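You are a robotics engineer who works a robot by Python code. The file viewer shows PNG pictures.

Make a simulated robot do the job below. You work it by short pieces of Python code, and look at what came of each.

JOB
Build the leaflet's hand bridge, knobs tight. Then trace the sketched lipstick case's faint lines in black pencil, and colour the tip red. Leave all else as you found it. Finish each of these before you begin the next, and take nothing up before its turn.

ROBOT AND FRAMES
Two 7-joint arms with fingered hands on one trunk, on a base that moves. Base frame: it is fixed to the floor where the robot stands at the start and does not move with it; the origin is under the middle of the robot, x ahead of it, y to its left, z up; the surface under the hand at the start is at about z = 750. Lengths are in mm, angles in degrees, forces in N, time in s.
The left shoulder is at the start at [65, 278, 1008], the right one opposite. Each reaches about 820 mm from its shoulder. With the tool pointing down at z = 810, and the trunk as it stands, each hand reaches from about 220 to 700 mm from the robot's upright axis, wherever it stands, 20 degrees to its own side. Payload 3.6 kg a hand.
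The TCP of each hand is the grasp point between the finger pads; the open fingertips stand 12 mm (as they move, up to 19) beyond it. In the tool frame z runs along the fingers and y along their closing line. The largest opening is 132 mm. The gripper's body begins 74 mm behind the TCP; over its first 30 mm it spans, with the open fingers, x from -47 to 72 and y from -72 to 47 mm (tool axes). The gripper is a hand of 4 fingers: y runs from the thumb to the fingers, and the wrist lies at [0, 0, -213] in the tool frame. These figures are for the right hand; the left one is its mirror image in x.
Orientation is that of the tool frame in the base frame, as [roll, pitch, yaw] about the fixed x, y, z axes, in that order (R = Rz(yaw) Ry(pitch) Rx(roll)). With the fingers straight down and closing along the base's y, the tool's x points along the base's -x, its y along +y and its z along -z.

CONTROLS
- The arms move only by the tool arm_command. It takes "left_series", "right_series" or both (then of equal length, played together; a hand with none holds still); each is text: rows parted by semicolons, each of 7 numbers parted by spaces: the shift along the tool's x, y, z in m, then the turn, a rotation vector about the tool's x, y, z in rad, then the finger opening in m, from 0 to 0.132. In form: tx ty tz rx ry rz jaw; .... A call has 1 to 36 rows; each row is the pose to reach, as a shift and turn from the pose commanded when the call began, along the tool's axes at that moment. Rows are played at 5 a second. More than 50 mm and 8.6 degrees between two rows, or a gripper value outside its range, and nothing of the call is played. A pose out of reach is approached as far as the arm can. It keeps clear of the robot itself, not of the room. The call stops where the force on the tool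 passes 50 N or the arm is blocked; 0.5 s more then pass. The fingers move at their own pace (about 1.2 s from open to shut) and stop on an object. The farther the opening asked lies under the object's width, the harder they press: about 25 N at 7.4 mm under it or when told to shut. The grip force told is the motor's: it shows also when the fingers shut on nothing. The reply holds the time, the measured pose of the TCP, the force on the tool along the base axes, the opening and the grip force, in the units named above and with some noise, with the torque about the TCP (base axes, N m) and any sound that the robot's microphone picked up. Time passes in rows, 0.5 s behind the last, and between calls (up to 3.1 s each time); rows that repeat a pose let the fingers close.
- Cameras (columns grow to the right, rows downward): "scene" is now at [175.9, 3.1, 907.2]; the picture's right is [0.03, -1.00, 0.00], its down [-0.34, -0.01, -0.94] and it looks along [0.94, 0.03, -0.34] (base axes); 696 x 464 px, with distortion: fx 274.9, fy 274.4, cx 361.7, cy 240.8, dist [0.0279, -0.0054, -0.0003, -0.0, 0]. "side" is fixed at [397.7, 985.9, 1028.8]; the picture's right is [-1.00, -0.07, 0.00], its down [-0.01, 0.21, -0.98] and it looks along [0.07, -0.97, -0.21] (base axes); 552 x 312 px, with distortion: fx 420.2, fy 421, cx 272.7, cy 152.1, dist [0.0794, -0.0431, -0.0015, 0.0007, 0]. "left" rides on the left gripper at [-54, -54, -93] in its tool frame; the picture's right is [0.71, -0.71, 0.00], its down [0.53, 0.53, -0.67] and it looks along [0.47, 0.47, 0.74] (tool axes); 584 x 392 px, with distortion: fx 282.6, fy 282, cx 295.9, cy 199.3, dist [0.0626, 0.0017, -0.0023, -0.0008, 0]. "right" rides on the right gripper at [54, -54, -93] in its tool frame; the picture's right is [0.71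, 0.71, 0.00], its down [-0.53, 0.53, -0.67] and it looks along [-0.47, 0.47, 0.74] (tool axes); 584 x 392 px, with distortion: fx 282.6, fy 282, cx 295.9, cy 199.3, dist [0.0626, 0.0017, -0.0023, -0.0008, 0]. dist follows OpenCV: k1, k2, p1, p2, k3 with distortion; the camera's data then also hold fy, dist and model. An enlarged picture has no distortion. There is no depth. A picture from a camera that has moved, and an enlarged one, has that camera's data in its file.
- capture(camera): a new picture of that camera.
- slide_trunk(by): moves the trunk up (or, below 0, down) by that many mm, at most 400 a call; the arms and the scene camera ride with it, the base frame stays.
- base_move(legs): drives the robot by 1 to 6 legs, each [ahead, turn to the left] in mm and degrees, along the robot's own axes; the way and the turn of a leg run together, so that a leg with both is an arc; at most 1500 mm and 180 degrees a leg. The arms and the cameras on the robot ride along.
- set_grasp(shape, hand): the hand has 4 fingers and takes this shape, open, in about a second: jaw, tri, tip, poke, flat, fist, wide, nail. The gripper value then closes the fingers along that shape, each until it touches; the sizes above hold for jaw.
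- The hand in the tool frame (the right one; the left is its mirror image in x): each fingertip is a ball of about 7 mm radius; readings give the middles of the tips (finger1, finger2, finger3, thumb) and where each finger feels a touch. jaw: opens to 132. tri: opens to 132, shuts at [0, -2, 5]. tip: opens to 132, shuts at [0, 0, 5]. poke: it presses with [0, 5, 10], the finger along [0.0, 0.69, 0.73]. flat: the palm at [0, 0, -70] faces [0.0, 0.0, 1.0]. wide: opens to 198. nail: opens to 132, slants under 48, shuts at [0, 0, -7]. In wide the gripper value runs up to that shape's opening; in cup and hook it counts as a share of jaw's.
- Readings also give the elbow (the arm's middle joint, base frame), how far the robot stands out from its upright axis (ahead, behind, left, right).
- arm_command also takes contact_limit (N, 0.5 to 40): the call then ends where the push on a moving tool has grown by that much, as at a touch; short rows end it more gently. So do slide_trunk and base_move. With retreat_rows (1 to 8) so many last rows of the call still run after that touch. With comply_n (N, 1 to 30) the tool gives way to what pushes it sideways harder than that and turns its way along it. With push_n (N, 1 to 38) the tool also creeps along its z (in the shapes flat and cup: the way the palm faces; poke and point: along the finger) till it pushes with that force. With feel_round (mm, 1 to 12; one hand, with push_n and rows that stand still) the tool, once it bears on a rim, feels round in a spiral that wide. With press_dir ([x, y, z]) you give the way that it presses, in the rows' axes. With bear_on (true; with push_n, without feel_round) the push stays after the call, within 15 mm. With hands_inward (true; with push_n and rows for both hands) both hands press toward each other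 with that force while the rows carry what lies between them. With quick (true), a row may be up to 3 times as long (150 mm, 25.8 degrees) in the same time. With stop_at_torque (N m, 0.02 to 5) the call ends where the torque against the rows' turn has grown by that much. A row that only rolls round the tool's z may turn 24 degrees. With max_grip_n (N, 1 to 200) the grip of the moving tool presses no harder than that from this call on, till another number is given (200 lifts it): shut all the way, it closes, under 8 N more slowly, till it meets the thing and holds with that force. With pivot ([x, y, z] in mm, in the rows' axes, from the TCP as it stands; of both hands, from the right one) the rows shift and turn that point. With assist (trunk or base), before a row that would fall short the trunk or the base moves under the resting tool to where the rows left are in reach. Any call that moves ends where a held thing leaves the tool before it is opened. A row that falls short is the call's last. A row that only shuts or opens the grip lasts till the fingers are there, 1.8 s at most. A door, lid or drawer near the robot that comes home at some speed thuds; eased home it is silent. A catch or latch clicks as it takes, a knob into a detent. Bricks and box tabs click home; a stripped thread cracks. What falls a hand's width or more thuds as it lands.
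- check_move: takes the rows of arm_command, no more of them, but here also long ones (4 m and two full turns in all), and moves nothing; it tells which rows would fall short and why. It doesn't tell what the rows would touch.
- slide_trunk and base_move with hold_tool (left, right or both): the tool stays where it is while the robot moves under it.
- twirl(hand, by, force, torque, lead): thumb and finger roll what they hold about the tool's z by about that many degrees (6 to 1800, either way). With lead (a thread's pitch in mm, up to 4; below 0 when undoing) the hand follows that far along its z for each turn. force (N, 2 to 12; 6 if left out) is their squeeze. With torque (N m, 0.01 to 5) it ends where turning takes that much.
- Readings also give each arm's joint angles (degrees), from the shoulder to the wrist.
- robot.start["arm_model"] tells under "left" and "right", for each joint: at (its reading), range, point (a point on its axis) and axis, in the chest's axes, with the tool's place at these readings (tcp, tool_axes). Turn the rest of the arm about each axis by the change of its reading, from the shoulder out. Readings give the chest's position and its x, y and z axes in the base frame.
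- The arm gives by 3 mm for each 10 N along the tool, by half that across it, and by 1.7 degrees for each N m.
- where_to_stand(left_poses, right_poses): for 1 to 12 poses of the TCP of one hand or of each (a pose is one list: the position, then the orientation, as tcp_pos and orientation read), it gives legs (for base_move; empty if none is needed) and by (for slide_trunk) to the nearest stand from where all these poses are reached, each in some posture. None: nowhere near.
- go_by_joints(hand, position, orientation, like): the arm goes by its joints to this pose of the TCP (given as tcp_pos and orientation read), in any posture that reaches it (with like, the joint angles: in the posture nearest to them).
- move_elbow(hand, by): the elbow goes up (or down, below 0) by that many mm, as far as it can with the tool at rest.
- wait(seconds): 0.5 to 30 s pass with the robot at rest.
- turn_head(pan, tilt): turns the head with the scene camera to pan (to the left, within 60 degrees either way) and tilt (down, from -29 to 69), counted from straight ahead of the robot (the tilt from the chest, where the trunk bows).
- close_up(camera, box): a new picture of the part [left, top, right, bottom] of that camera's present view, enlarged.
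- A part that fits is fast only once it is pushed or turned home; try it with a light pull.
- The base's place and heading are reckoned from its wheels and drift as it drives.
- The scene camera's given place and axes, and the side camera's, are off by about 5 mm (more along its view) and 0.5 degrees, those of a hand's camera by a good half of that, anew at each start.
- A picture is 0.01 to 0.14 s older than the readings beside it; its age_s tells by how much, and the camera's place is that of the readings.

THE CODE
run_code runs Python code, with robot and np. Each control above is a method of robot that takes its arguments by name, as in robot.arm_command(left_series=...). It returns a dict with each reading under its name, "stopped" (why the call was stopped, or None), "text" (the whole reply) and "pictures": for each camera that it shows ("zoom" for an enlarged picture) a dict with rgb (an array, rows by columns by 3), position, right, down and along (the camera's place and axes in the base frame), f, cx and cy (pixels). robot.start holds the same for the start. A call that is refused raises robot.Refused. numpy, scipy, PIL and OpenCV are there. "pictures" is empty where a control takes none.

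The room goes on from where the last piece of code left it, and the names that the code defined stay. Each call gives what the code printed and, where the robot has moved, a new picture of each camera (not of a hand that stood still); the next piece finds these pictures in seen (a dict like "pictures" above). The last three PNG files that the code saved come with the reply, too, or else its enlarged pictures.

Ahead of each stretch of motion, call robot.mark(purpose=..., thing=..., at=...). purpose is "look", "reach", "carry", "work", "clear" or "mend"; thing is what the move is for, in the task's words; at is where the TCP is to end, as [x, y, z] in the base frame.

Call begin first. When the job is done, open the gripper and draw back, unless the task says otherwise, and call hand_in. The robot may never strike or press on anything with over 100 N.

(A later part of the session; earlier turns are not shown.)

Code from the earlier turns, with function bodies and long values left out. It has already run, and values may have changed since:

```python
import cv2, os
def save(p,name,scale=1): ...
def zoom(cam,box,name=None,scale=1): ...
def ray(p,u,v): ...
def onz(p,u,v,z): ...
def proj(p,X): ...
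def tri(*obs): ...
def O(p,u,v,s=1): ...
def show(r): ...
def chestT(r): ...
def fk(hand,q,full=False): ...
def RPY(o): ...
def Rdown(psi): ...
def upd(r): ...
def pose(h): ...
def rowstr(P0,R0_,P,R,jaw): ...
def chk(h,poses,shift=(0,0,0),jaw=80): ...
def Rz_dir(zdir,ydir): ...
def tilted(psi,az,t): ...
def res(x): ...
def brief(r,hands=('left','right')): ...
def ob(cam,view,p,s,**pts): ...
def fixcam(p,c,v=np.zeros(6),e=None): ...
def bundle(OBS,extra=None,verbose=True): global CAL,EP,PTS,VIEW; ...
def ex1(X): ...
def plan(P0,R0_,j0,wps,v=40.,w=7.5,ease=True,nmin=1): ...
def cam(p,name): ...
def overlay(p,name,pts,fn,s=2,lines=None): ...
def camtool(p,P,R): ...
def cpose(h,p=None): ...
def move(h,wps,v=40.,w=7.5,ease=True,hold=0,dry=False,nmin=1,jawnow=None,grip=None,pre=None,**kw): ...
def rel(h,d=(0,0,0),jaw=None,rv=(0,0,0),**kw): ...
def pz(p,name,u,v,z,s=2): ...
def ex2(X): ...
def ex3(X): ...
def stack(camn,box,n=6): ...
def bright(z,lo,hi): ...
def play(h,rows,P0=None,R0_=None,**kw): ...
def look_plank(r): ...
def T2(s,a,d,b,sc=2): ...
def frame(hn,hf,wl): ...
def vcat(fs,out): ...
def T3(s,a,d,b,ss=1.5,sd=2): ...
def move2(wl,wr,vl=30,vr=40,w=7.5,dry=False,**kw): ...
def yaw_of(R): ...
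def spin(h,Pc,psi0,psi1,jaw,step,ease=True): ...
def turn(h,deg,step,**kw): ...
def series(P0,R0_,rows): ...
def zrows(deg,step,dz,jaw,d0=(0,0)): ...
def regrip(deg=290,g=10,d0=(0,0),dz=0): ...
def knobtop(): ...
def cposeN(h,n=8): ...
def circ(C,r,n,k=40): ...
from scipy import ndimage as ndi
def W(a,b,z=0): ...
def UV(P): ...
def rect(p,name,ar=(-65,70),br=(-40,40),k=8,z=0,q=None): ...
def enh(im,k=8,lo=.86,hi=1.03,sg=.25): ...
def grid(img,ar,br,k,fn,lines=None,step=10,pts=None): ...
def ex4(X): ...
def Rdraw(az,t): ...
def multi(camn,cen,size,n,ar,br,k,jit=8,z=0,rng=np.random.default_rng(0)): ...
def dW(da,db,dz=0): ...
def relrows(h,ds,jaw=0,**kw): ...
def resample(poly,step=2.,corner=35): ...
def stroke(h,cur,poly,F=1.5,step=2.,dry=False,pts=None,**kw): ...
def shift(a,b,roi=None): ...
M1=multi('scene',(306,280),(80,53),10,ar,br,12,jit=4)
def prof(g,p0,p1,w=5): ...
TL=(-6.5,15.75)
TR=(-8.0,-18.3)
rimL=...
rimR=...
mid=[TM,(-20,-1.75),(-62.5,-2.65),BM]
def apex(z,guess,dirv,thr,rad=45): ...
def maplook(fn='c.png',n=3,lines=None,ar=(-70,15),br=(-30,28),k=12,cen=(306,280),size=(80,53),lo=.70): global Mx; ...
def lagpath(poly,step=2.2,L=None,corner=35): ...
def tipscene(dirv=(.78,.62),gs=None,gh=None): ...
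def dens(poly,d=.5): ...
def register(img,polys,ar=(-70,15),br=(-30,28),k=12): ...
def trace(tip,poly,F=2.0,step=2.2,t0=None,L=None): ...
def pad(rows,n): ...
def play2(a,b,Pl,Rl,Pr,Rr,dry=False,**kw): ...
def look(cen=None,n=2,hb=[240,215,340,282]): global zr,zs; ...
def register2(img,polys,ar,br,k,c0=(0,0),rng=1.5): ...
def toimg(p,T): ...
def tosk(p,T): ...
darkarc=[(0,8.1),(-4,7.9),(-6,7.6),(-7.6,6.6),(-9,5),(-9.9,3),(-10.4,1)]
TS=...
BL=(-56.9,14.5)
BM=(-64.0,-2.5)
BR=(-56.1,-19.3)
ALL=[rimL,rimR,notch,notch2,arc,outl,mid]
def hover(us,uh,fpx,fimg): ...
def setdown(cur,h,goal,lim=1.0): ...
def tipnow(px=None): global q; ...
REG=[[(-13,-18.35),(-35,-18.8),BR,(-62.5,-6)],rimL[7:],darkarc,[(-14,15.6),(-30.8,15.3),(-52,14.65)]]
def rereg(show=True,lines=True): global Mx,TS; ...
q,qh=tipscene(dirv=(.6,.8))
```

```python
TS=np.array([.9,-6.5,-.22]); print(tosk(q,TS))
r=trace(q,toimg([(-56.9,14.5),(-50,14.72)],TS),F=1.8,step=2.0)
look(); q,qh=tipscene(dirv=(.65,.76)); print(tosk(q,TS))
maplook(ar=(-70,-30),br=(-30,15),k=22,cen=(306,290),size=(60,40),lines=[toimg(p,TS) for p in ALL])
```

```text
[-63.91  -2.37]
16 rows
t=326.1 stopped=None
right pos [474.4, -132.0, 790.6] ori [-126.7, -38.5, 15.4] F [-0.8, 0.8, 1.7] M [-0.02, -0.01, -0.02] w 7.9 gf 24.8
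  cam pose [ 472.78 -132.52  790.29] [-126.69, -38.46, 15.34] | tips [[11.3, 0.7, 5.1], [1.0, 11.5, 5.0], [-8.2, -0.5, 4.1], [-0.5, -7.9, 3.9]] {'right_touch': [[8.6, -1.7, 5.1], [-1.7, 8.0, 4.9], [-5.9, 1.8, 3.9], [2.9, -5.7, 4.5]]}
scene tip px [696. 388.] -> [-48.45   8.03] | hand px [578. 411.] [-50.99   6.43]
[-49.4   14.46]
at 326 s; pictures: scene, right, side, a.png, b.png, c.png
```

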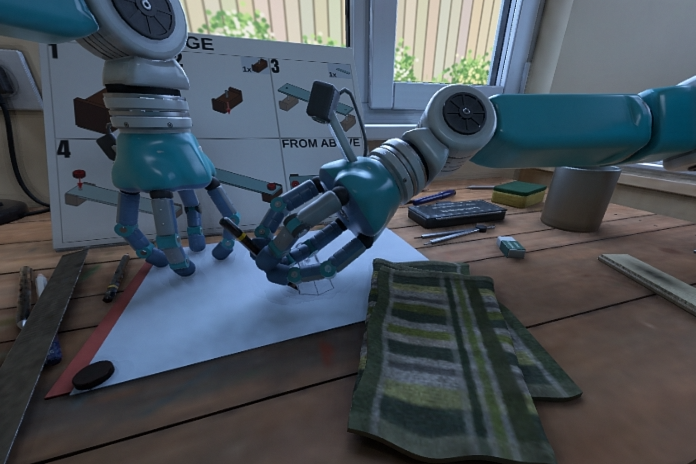

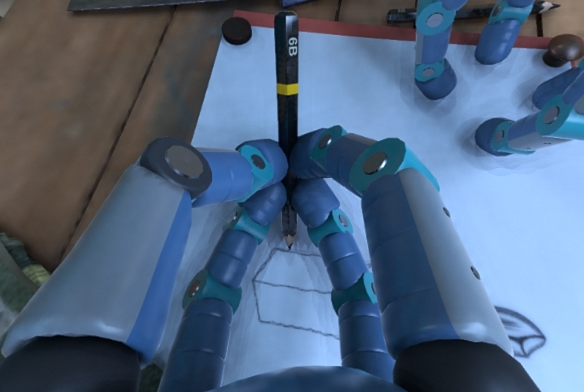

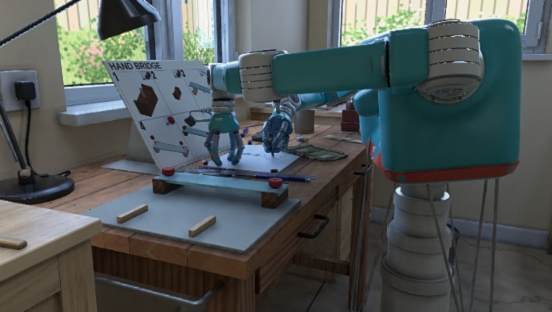

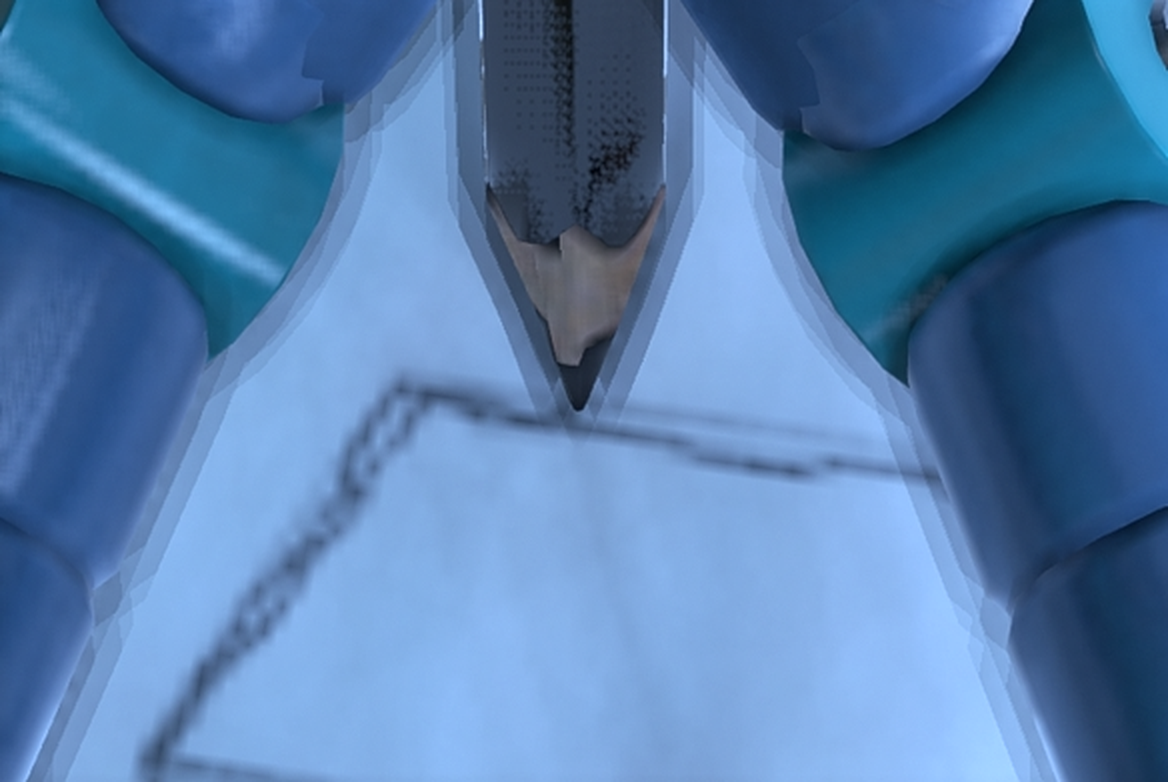

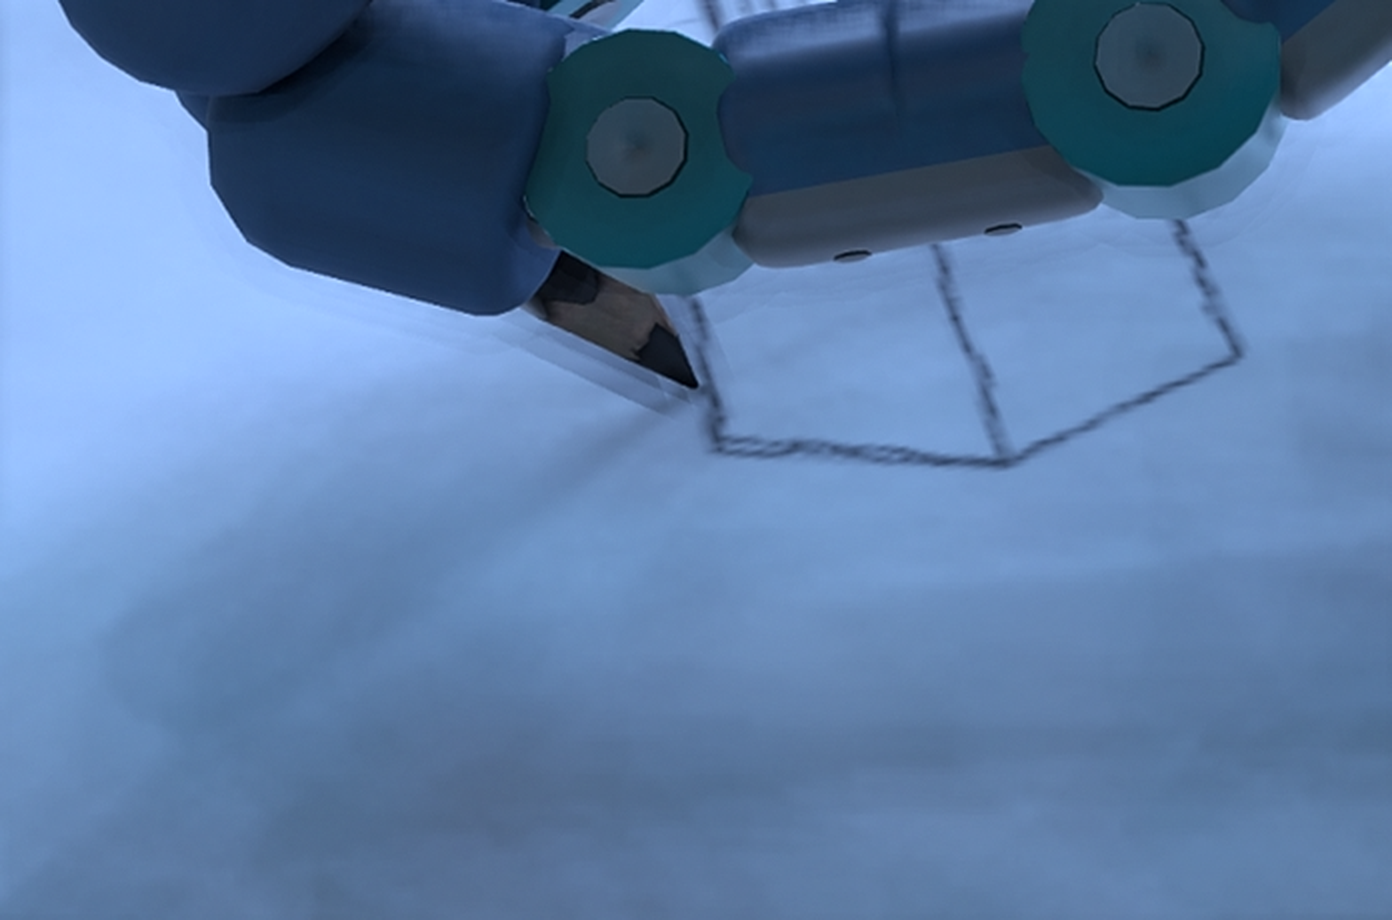

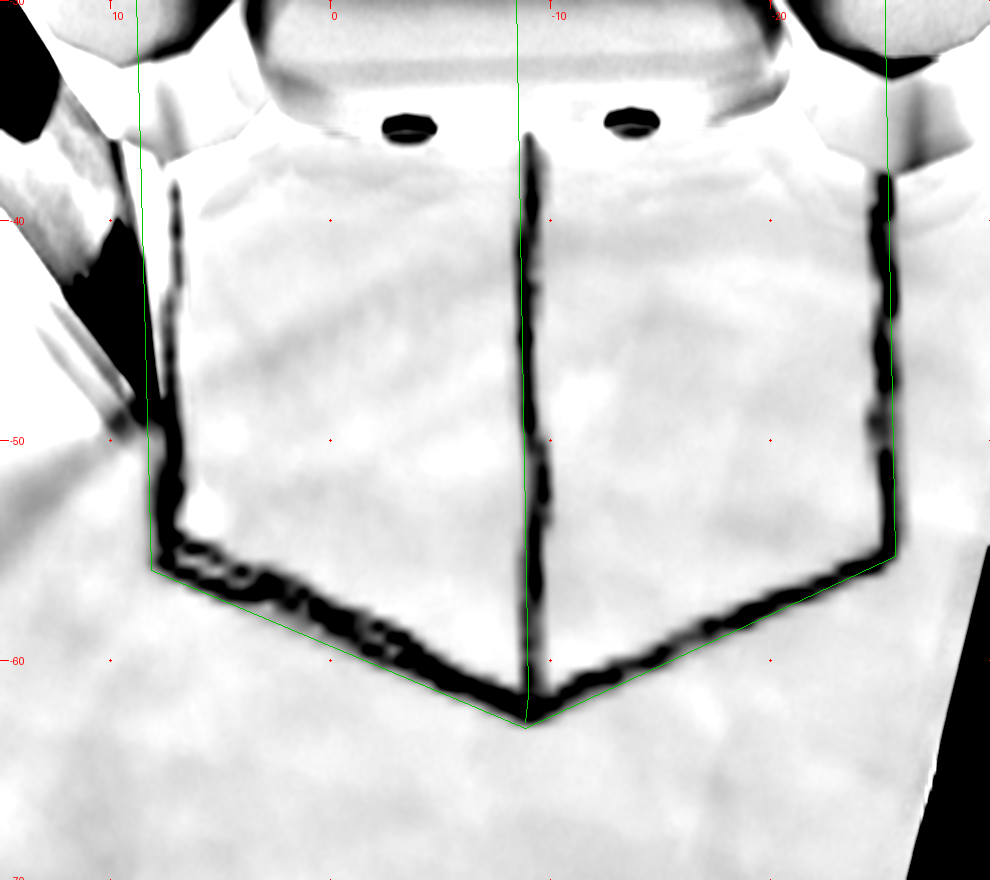

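```python
r=trace(q+[0,-.15],toimg([(-46,14.85),(-30.8,15.3),(-13,15.65)],TS),F=1.8,step=2.4)
look(); q,qh=tipscene(dirv=(.65,.76))
REG=[[(-30,-18.7),(-35,-18.8),BR,(-62.5,-6)],rimL[7:],darkarc,[(-20,-1.75),(-60,-2.6)]]
rereg(); print(tosk(q,TS))
```

```text
17 rows
t=330.0 stopped=None
right pos [508.9, -145.0, 791.3] ori [-126.7, -38.5, 15.4] F [0.3, 0.5, 1.0] M [0.02, 0.01, -0.02] w 7.8 gf 23.7
  cam pose [ 508.44 -143.71  789.64] [-126.64, -38.54, 15.26] | tips [[11.3, 0.7, 5.1], [1.0, 11.5, 5.0], [-8.2, -0.5, 4.1], [-0.5, -7.9, 3.9]] {'right_touch': [[8.1, -2.1, 4.7], [-2.2, 8.2, 3.6], [-5.9, 1.4, 4.5], [1.7, -5.2, 4.4]]}
scene tip px [712. 385.] -> [-11.78   9.27] | hand px [578. 409.] [-13.56   7.9 ]
TS [ 1.43 -6.48  0.17]
[-13.16  15.7 ]
at 330 s; pictures: scene, right, side, a.png, b.png, c.png
```

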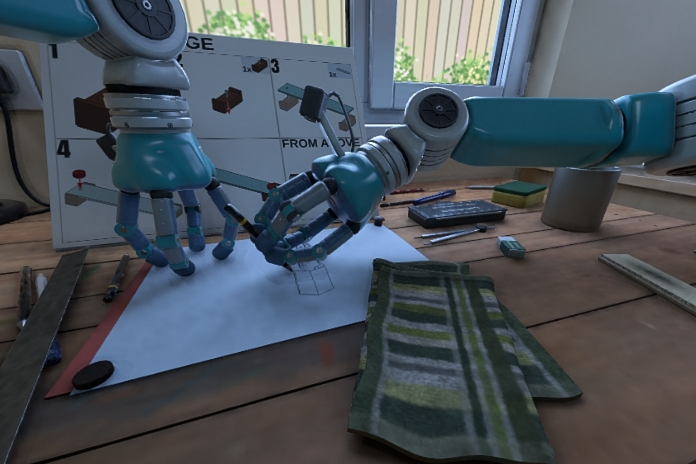

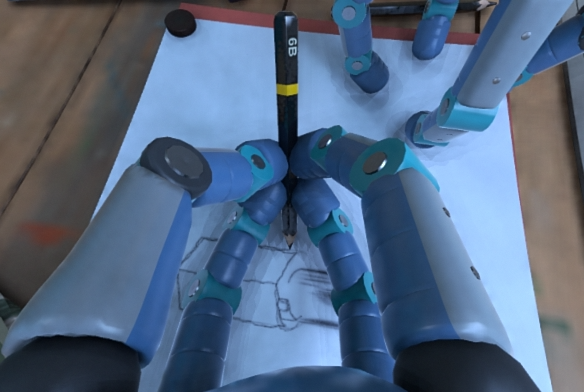

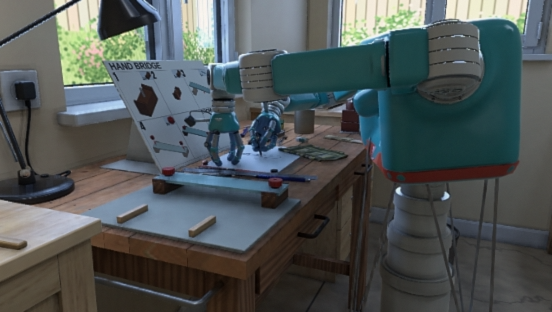

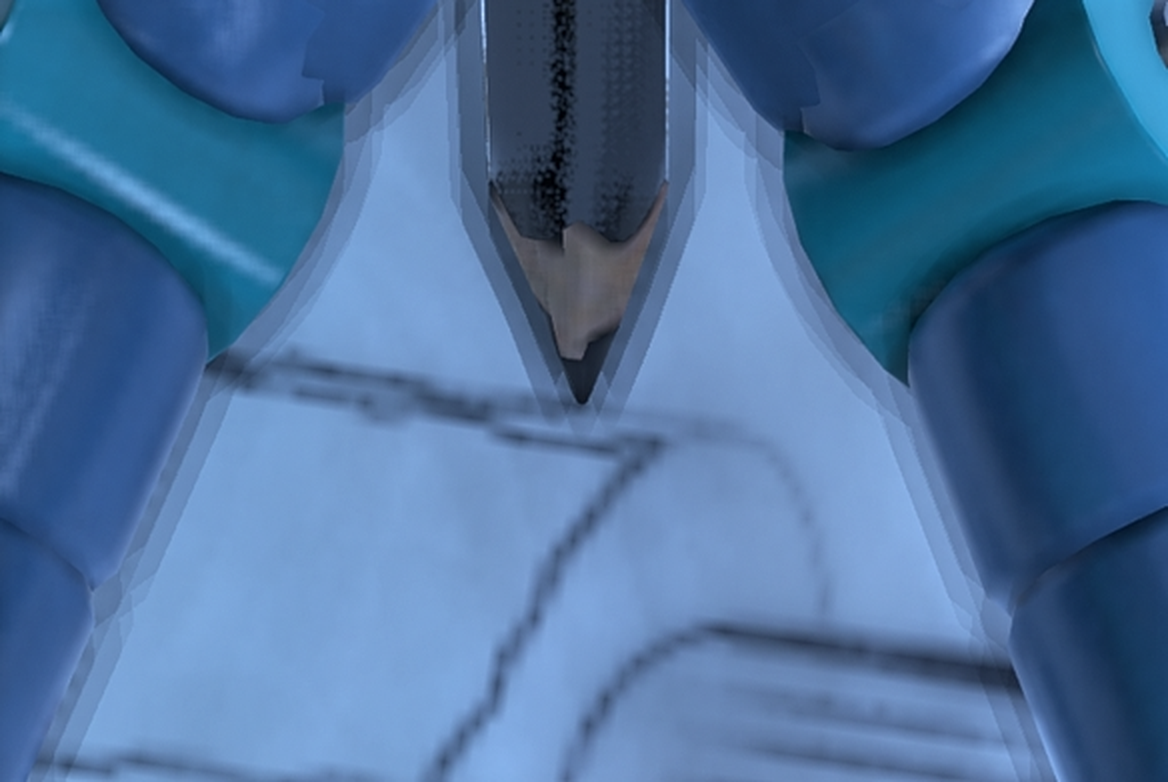

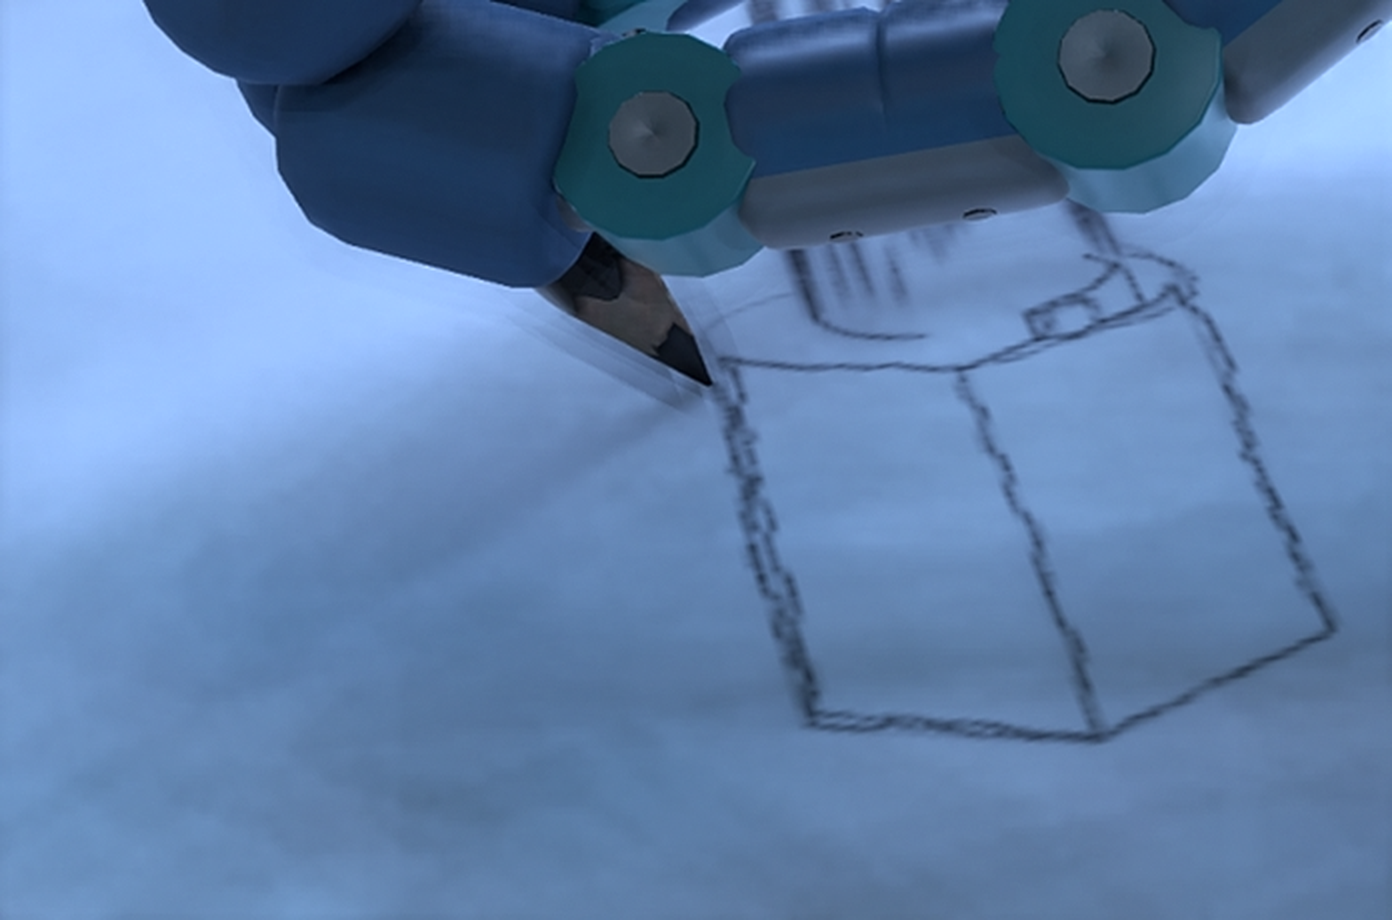

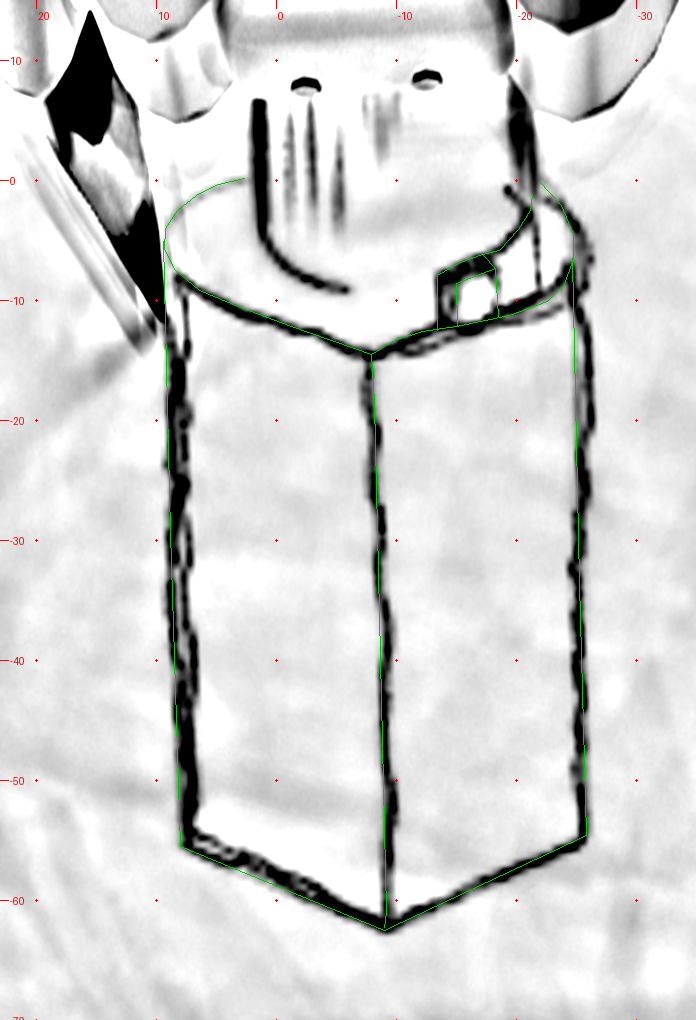

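```python
r=trace(q+[0,-.15],toimg(rimL[6:-1]+[(-1.25,8.6)],TS),F=1.8,step=1.5,L=np.array([.5,.8]))
look(); q,qh=tipscene(dirv=(.65,.76)); print(tosk(q,TS))
```

```text
13 rows
t=333.1 stopped=None
right pos [518.0, -155.4, 789.8] ori [-126.7, -38.5, 15.4] F [1.0, -0.4, -0.2] M [-0.03, -0.02, -0.01] w 7.9 gf 24.4
  cam pose [ 516.12 -154.04  790.08] [-126.7, -38.48, 15.33] | tips [[11.3, 0.7, 5.1], [1.0, 11.5, 5.0], [-8.2, -0.5, 4.1], [-0.5, -7.9, 3.9]] {'right_touch': [[8.0, -2.2, 5.5], [-2.2, 8.0, 3.5], [-5.8, 2.1, 4.1], [1.7, -6.3, 3.9]]}
scene tip px [719. 392.] -> [-1.44  1.18] | hand px [611. 419.] [-1.47  0.63]
[-2.84  7.58]
at 333 s; pictures: scene, right, side, a.png, b.png
```

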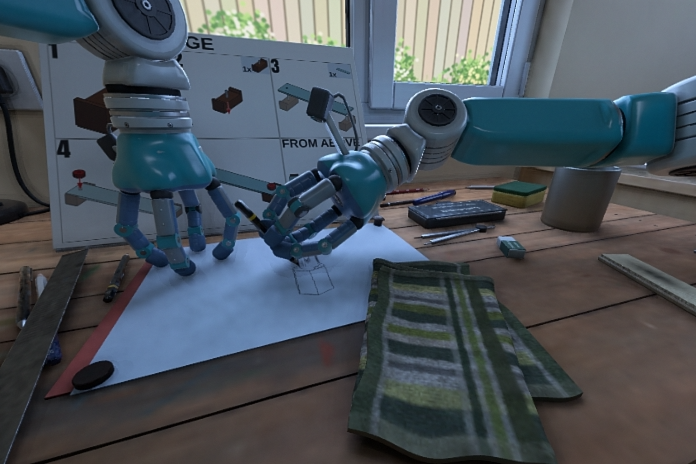

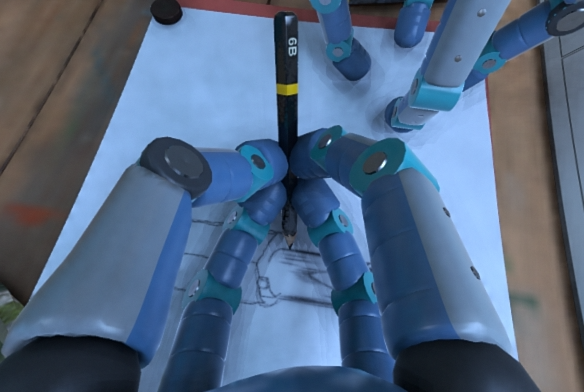

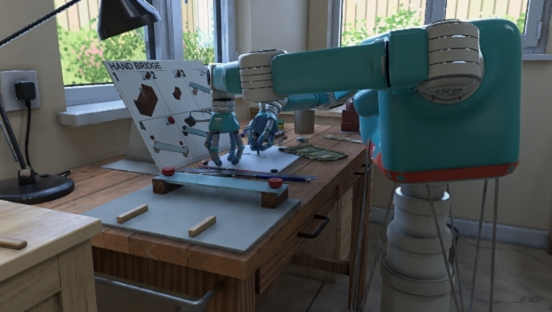

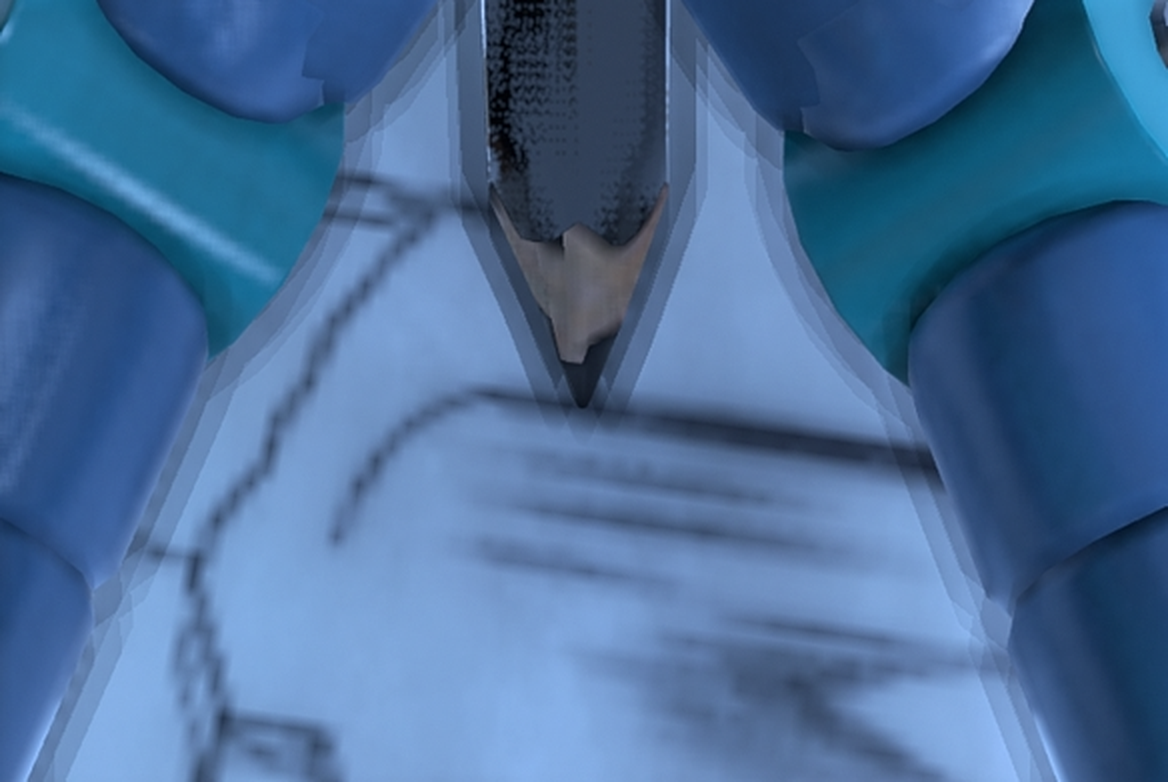

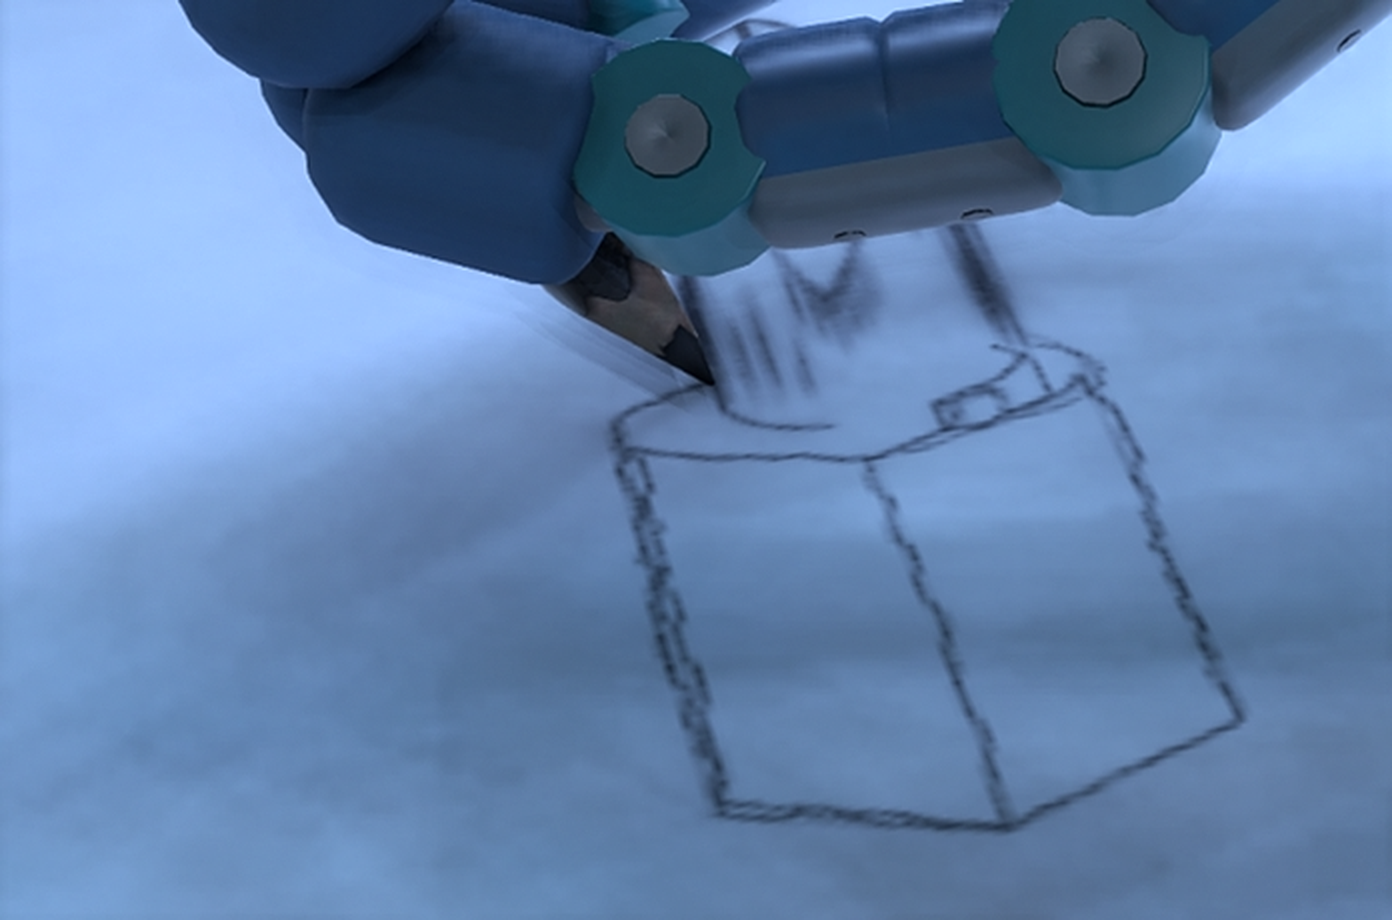

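```python
P,R=cpose('right')
robot.mark(purpose='carry',thing='black pencil',at=(P+dW(0,-45,24)).round().tolist())
r=relrows('right',[dW(0,-.6,1.5),dW(0,-1.2,5),dW(0,-8,13),dW(0,-22,20),dW(0,-37,23),dW(0,-45,24)])
ar,br=(-70,72),(-38,22)
Ma=multi('scene',(311,270),(110,73),6,ar,br,8,jit=2)
g=Ma.mean(2); bg=cv2.resize(ndi.percentile_filter(g[::4,::4],80,size=25),(g.shape[1],g.shape[0])); grid(np.clip((g/bg-.35)/.68,0,1)*255,ar,br,8,'a.png')
z=stack('scene',[285,235,345,275],6); save(bright(z,0,230),'b.png',2)
```

```text
t=334.8 stopped=None
right pos [502.6, -196.6, 814.1] ori [-126.7, -38.5, 15.4] F [-0.5, 0.6, 0.1] M [0.0, -0.01, -0.01] w 8.3 gf 24.1
  cam pose [ 501.87 -195.64  814.47] [-126.69, -38.42, 15.36] | tips [[11.3, 0.7, 5.1], [1.0, 11.5, 5.0], [-8.2, -0.5, 4.1], [-0.5, -7.9, 3.9]] {'right_touch': [[8.2, -1.8, 4.9], [-1.3, 8.0, 3.9], [-6.2, 2.0, 4.2], [2.1, -5.6, 3.9]]}
at 335 s; pictures: scene, right, side, a.png, b.png
```

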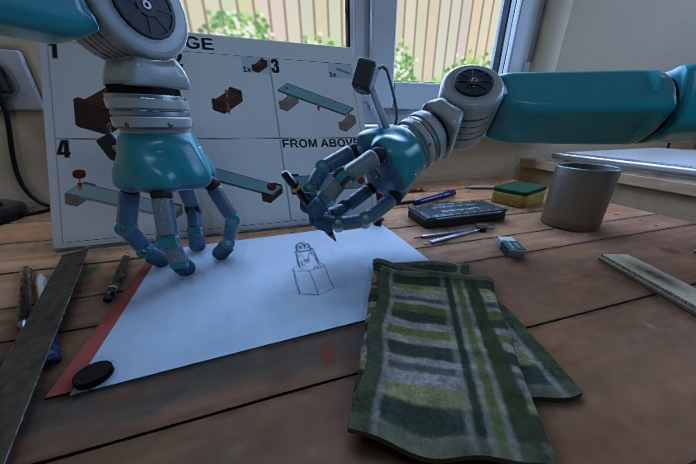

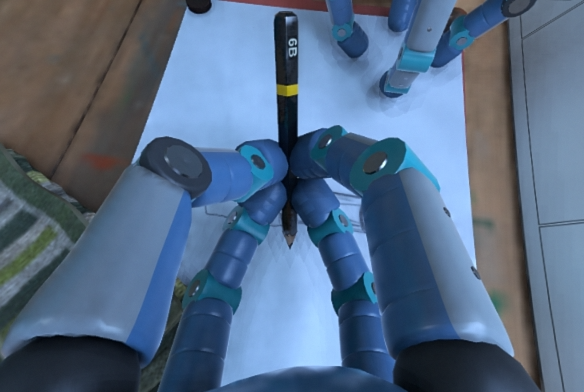

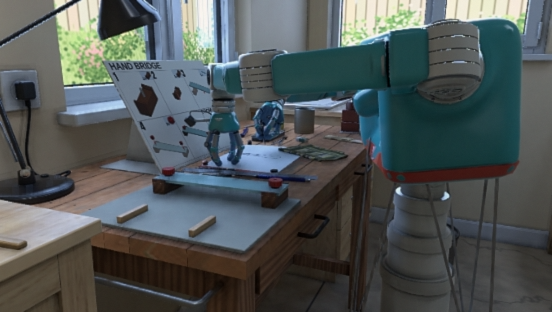

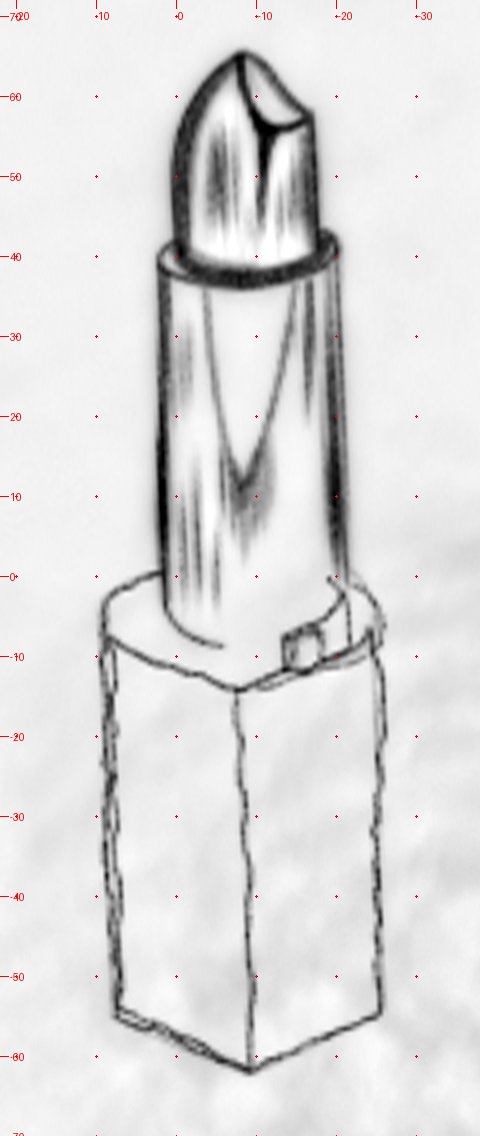

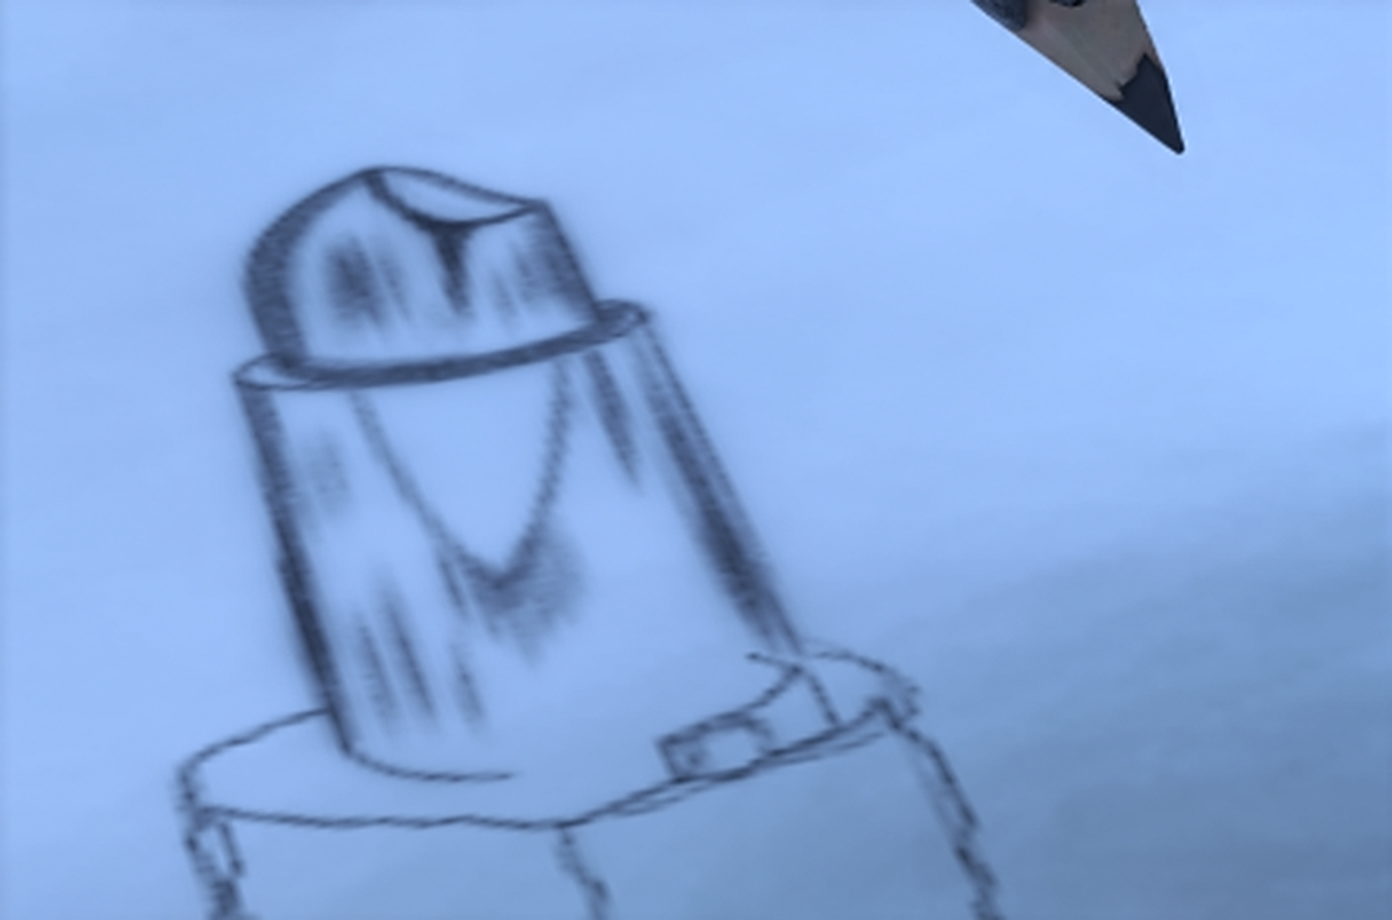

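```python
ar,br=(-70,15),(-35,23)
Mb=multi('scene',(311,280),(80,53),8,ar,br,12,jit=2)
REG=[darkarc,[(-20,-1.75),(-60,-2.6)],rimL,[(-30,-18.7),BR,BM]]
TS=register2(Mb,REG,ar,br,12,TS[:2],.9); print(TS)
def norm(M,k=12):
    g=M.mean(2); bg=cv2.resize(ndi.gaussian_filter(ndi.percentile_filter(g[::4,::4],70,size=19),2),(g.shape[1],g.shape[0])); return 1-g/bg
D=norm(Mb); D0=norm(M1)
def along(D,poly,T,ar,br,k=12,w=1.5):
    p=toimg(dens(poly,.5),T); t=np.gradient(p,axis=0); t/=np.linalg.norm(t,axis=1)[:,None]; n=t[:,::-1]*[1,-1]; s=np.arange(-w,w+.01,.1)
    V=np.array([ndi.map_coordinates(D,[(ar[1]-(p+x*n)[:,0])*k,(br[1]-(p+x*n)[:,1])*k],order=1) for x in s]); V=ndi.uniform_filter1d(V,4,axis=1)
    return V.max(0)[::4],(V.sum(0)*.1)[::4],s[V.argmax(0)][::4]
for n,pl in (('rimL',rimL),('rimR',rimR),('mid',mid),('left',[TL,(-30.8,15.3),BL]),('bot',[BL,BM,BR]),('right',[BR,(-35,-18.8),TR]),('darkarc',darkarc)):
    a,b,c=along(D,pl,TS,ar,br); print(n,'\n peak',(a*100).round().astype(int).tolist(),'\n int',(b*100).round().astype(int).tolist(),'\n off',c.round(1).tolist())
a,b,c=along(D0,[BL,BM,BR,(-35,-18.8),(-14,-18.3)],np.zeros(3),(-70,15),(-30,28)); print('faint',(a*100).round().astype(int).tolist(),(b*100).round().astype(int).tolist())
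grid(np.clip(1-D/.6,0,1)*255,ar,br,12,'a.png')
```

```text
[ 1.68 -6.39  0.2 ]
rimL 
 peak [50, 34, 35, 33, 33, 34, 37, 36, 34, 39, 37, 35, 34, 35, 31] 
 int [63, 34, 31, 30, 30, 32, 35, 32, 44, 61, 46, 37, 32, 34, 30] 
 off [0.0, -0.1, 0.1, 0.1, -0.1, -0.1, -0.3, -0.1, 0.0, -0.4, 0.2, 0.2, 0.2, 0.5, 0.3]
rimR 
 peak [49, 36, 36, 40, 35, 40, 45, 45, 31, 33, 23, 27, 27, 18] 
 int [51, 42, 54, 63, 62, 48, 62, 63, 53, 74, 47, 29, 24, 27] 
 off [0.0, 0.3, 0.1, -0.4, -0.2, 0.0, -0.8, -0.8, -0.9, 1.3, 0.0, 0.4, 0.1, -0.5]
mid 
 peak [39, 27, 25, 28, 24, 28, 33, 40, 29, 36, 27, 33, 38, 27, 32, 42, 37, 41, 26, 32, 37, 37, 27, 30] 
 int [66, 25, 27, 31, 26, 26, 30, 32, 29, 27, 26, 27, 33, 29, 26, 29, 27, 34, 35, 38, 33, 31, 26, 33] 
 off [0.3, 0.4, 0.5, -0.1, 0.3, 0.3, 0.3, -0.3, -0.3, 0.1, 0.1, -0.5, -0.5, -0.5, -0.1, -0.1, -0.1, -0.2, -0.3, -0.8, -0.3, -0.3, 0.1, 0.1]
left 
 peak [36, 42, 41, 44, 30, 36, 47, 38, 37, 43, 38, 44, 33, 35, 34, 45, 45, 39, 35, 33, 34, 41, 43, 44, 46, 43] 
 int [41, 49, 62, 46, 41, 53, 60, 52, 50, 57, 56, 58, 51, 54, 52, 57, 53, 47, 47, 52, 54, 57, 57, 53, 57, 52] 
 off [-0.4, -0.4, -0.5, 0.1, -1.5, -0.6, -0.7, -0.2, -0.2, -0.2, -0.8, -0.4, -0.3, -1.5, 0.1, 0.1, 0.1, 0.1, -1.5, -0.5, -0.1, -1.0, -1.1, -1.1, -0.7, -0.7]
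bot 
 peak [46, 34, 38, 35, 37, 34, 35, 44, 45, 49, 36, 36, 32, 28, 30, 42, 37, 33, 39] 
 int [55, 46, 54, 47, 52, 58, 59, 55, 47, 60, 47, 36, 32, 31, 32, 39, 35, 31, 39] 
 off [-1.5, -0.2, -0.3, -0.9, -1.1, -0.6, -1.2, -0.4, -0.5, -0.6, -0.4, -0.4, -0.2, -0.3, -0.3, -0.1, 0.0, 0.0, 0.1]
right 
 peak [43, 39, 43, 24, 35, 37, 49, 36, 46, 42, 37, 33, 37, 29, 27, 31, 44, 24, 36, 32, 40, 37, 33, 43, 33] 
 int [38, 35, 42, 30, 35, 37, 40, 38, 44, 44, 30, 36, 39, 33, 27, 37, 38, 37, 36, 35, 34, 33, 40, 66, 62] 
 off [-0.3, -0.3, -0.4, -0.5, -0.4, -0.5, 0.0, -0.5, -0.1, -0.1, -0.1, -0.2, -0.2, -0.2, 0.2, 0.3, 0.2, 0.7, 1.2, 1.1, 1.1, 1.0, 0.4, -0.2, -0.3]
darkarc 
 peak [49, 55, 46, 40, 30, 31, 36, 24] 
 int [62, 81, 52, 38, 31, 32, 36, 26] 
 off [-0.2, -0.2, -0.2, 0.0, -0.1, 0.0, 0.0, 0.0]
faint [11, 10, 11, 10, 11, 8, 10, 10, 10, 11, 9, 10, 10, 12, 11, 12, 11, 12, 11, 10, 7, 11, 13, 14, 16, 18, 14, 12, 12, 8, 8, 10, 13, 12, 14, 14, 14, 15, 13, 9] [11, 10, 13, 11, 8, 5, 8, 10, 8, 11, 7, 8, 12, 15, 14, 13, 10, 12, 11, 9, 9, 10, 11, 14, 18, 17, 10, 9, 12, 8, 10, 14, 12, 8, 11, 10, 8, 11, 14, 8]
at 335 s; pictures: a.png
```

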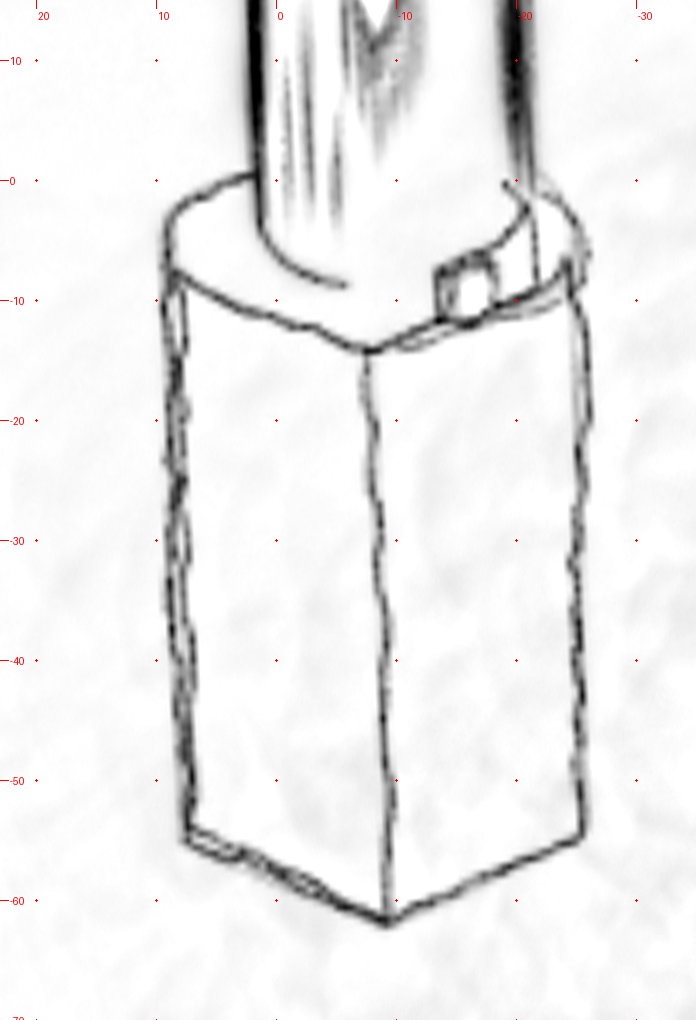

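```python
r60=stack('right',[240,215,340,282],2); r61=stack('right',[225,5,365,99],2); s60=stack('scene',[265,160,385,250],2); s61=stack('scene',[330,240,430,307],2)
save(bright(r60,0,230),'a.png',1.5); save(bright(r61,0,200),'b.png',1.5); vcat(['a.png','b.png'],'d.png'); save(bright(s60,0,160),'c.png',2); save(bright(s61,0,200),'e.png',2)
```

```text
at 335 s; pictures: d.png, c.png, e.png
```

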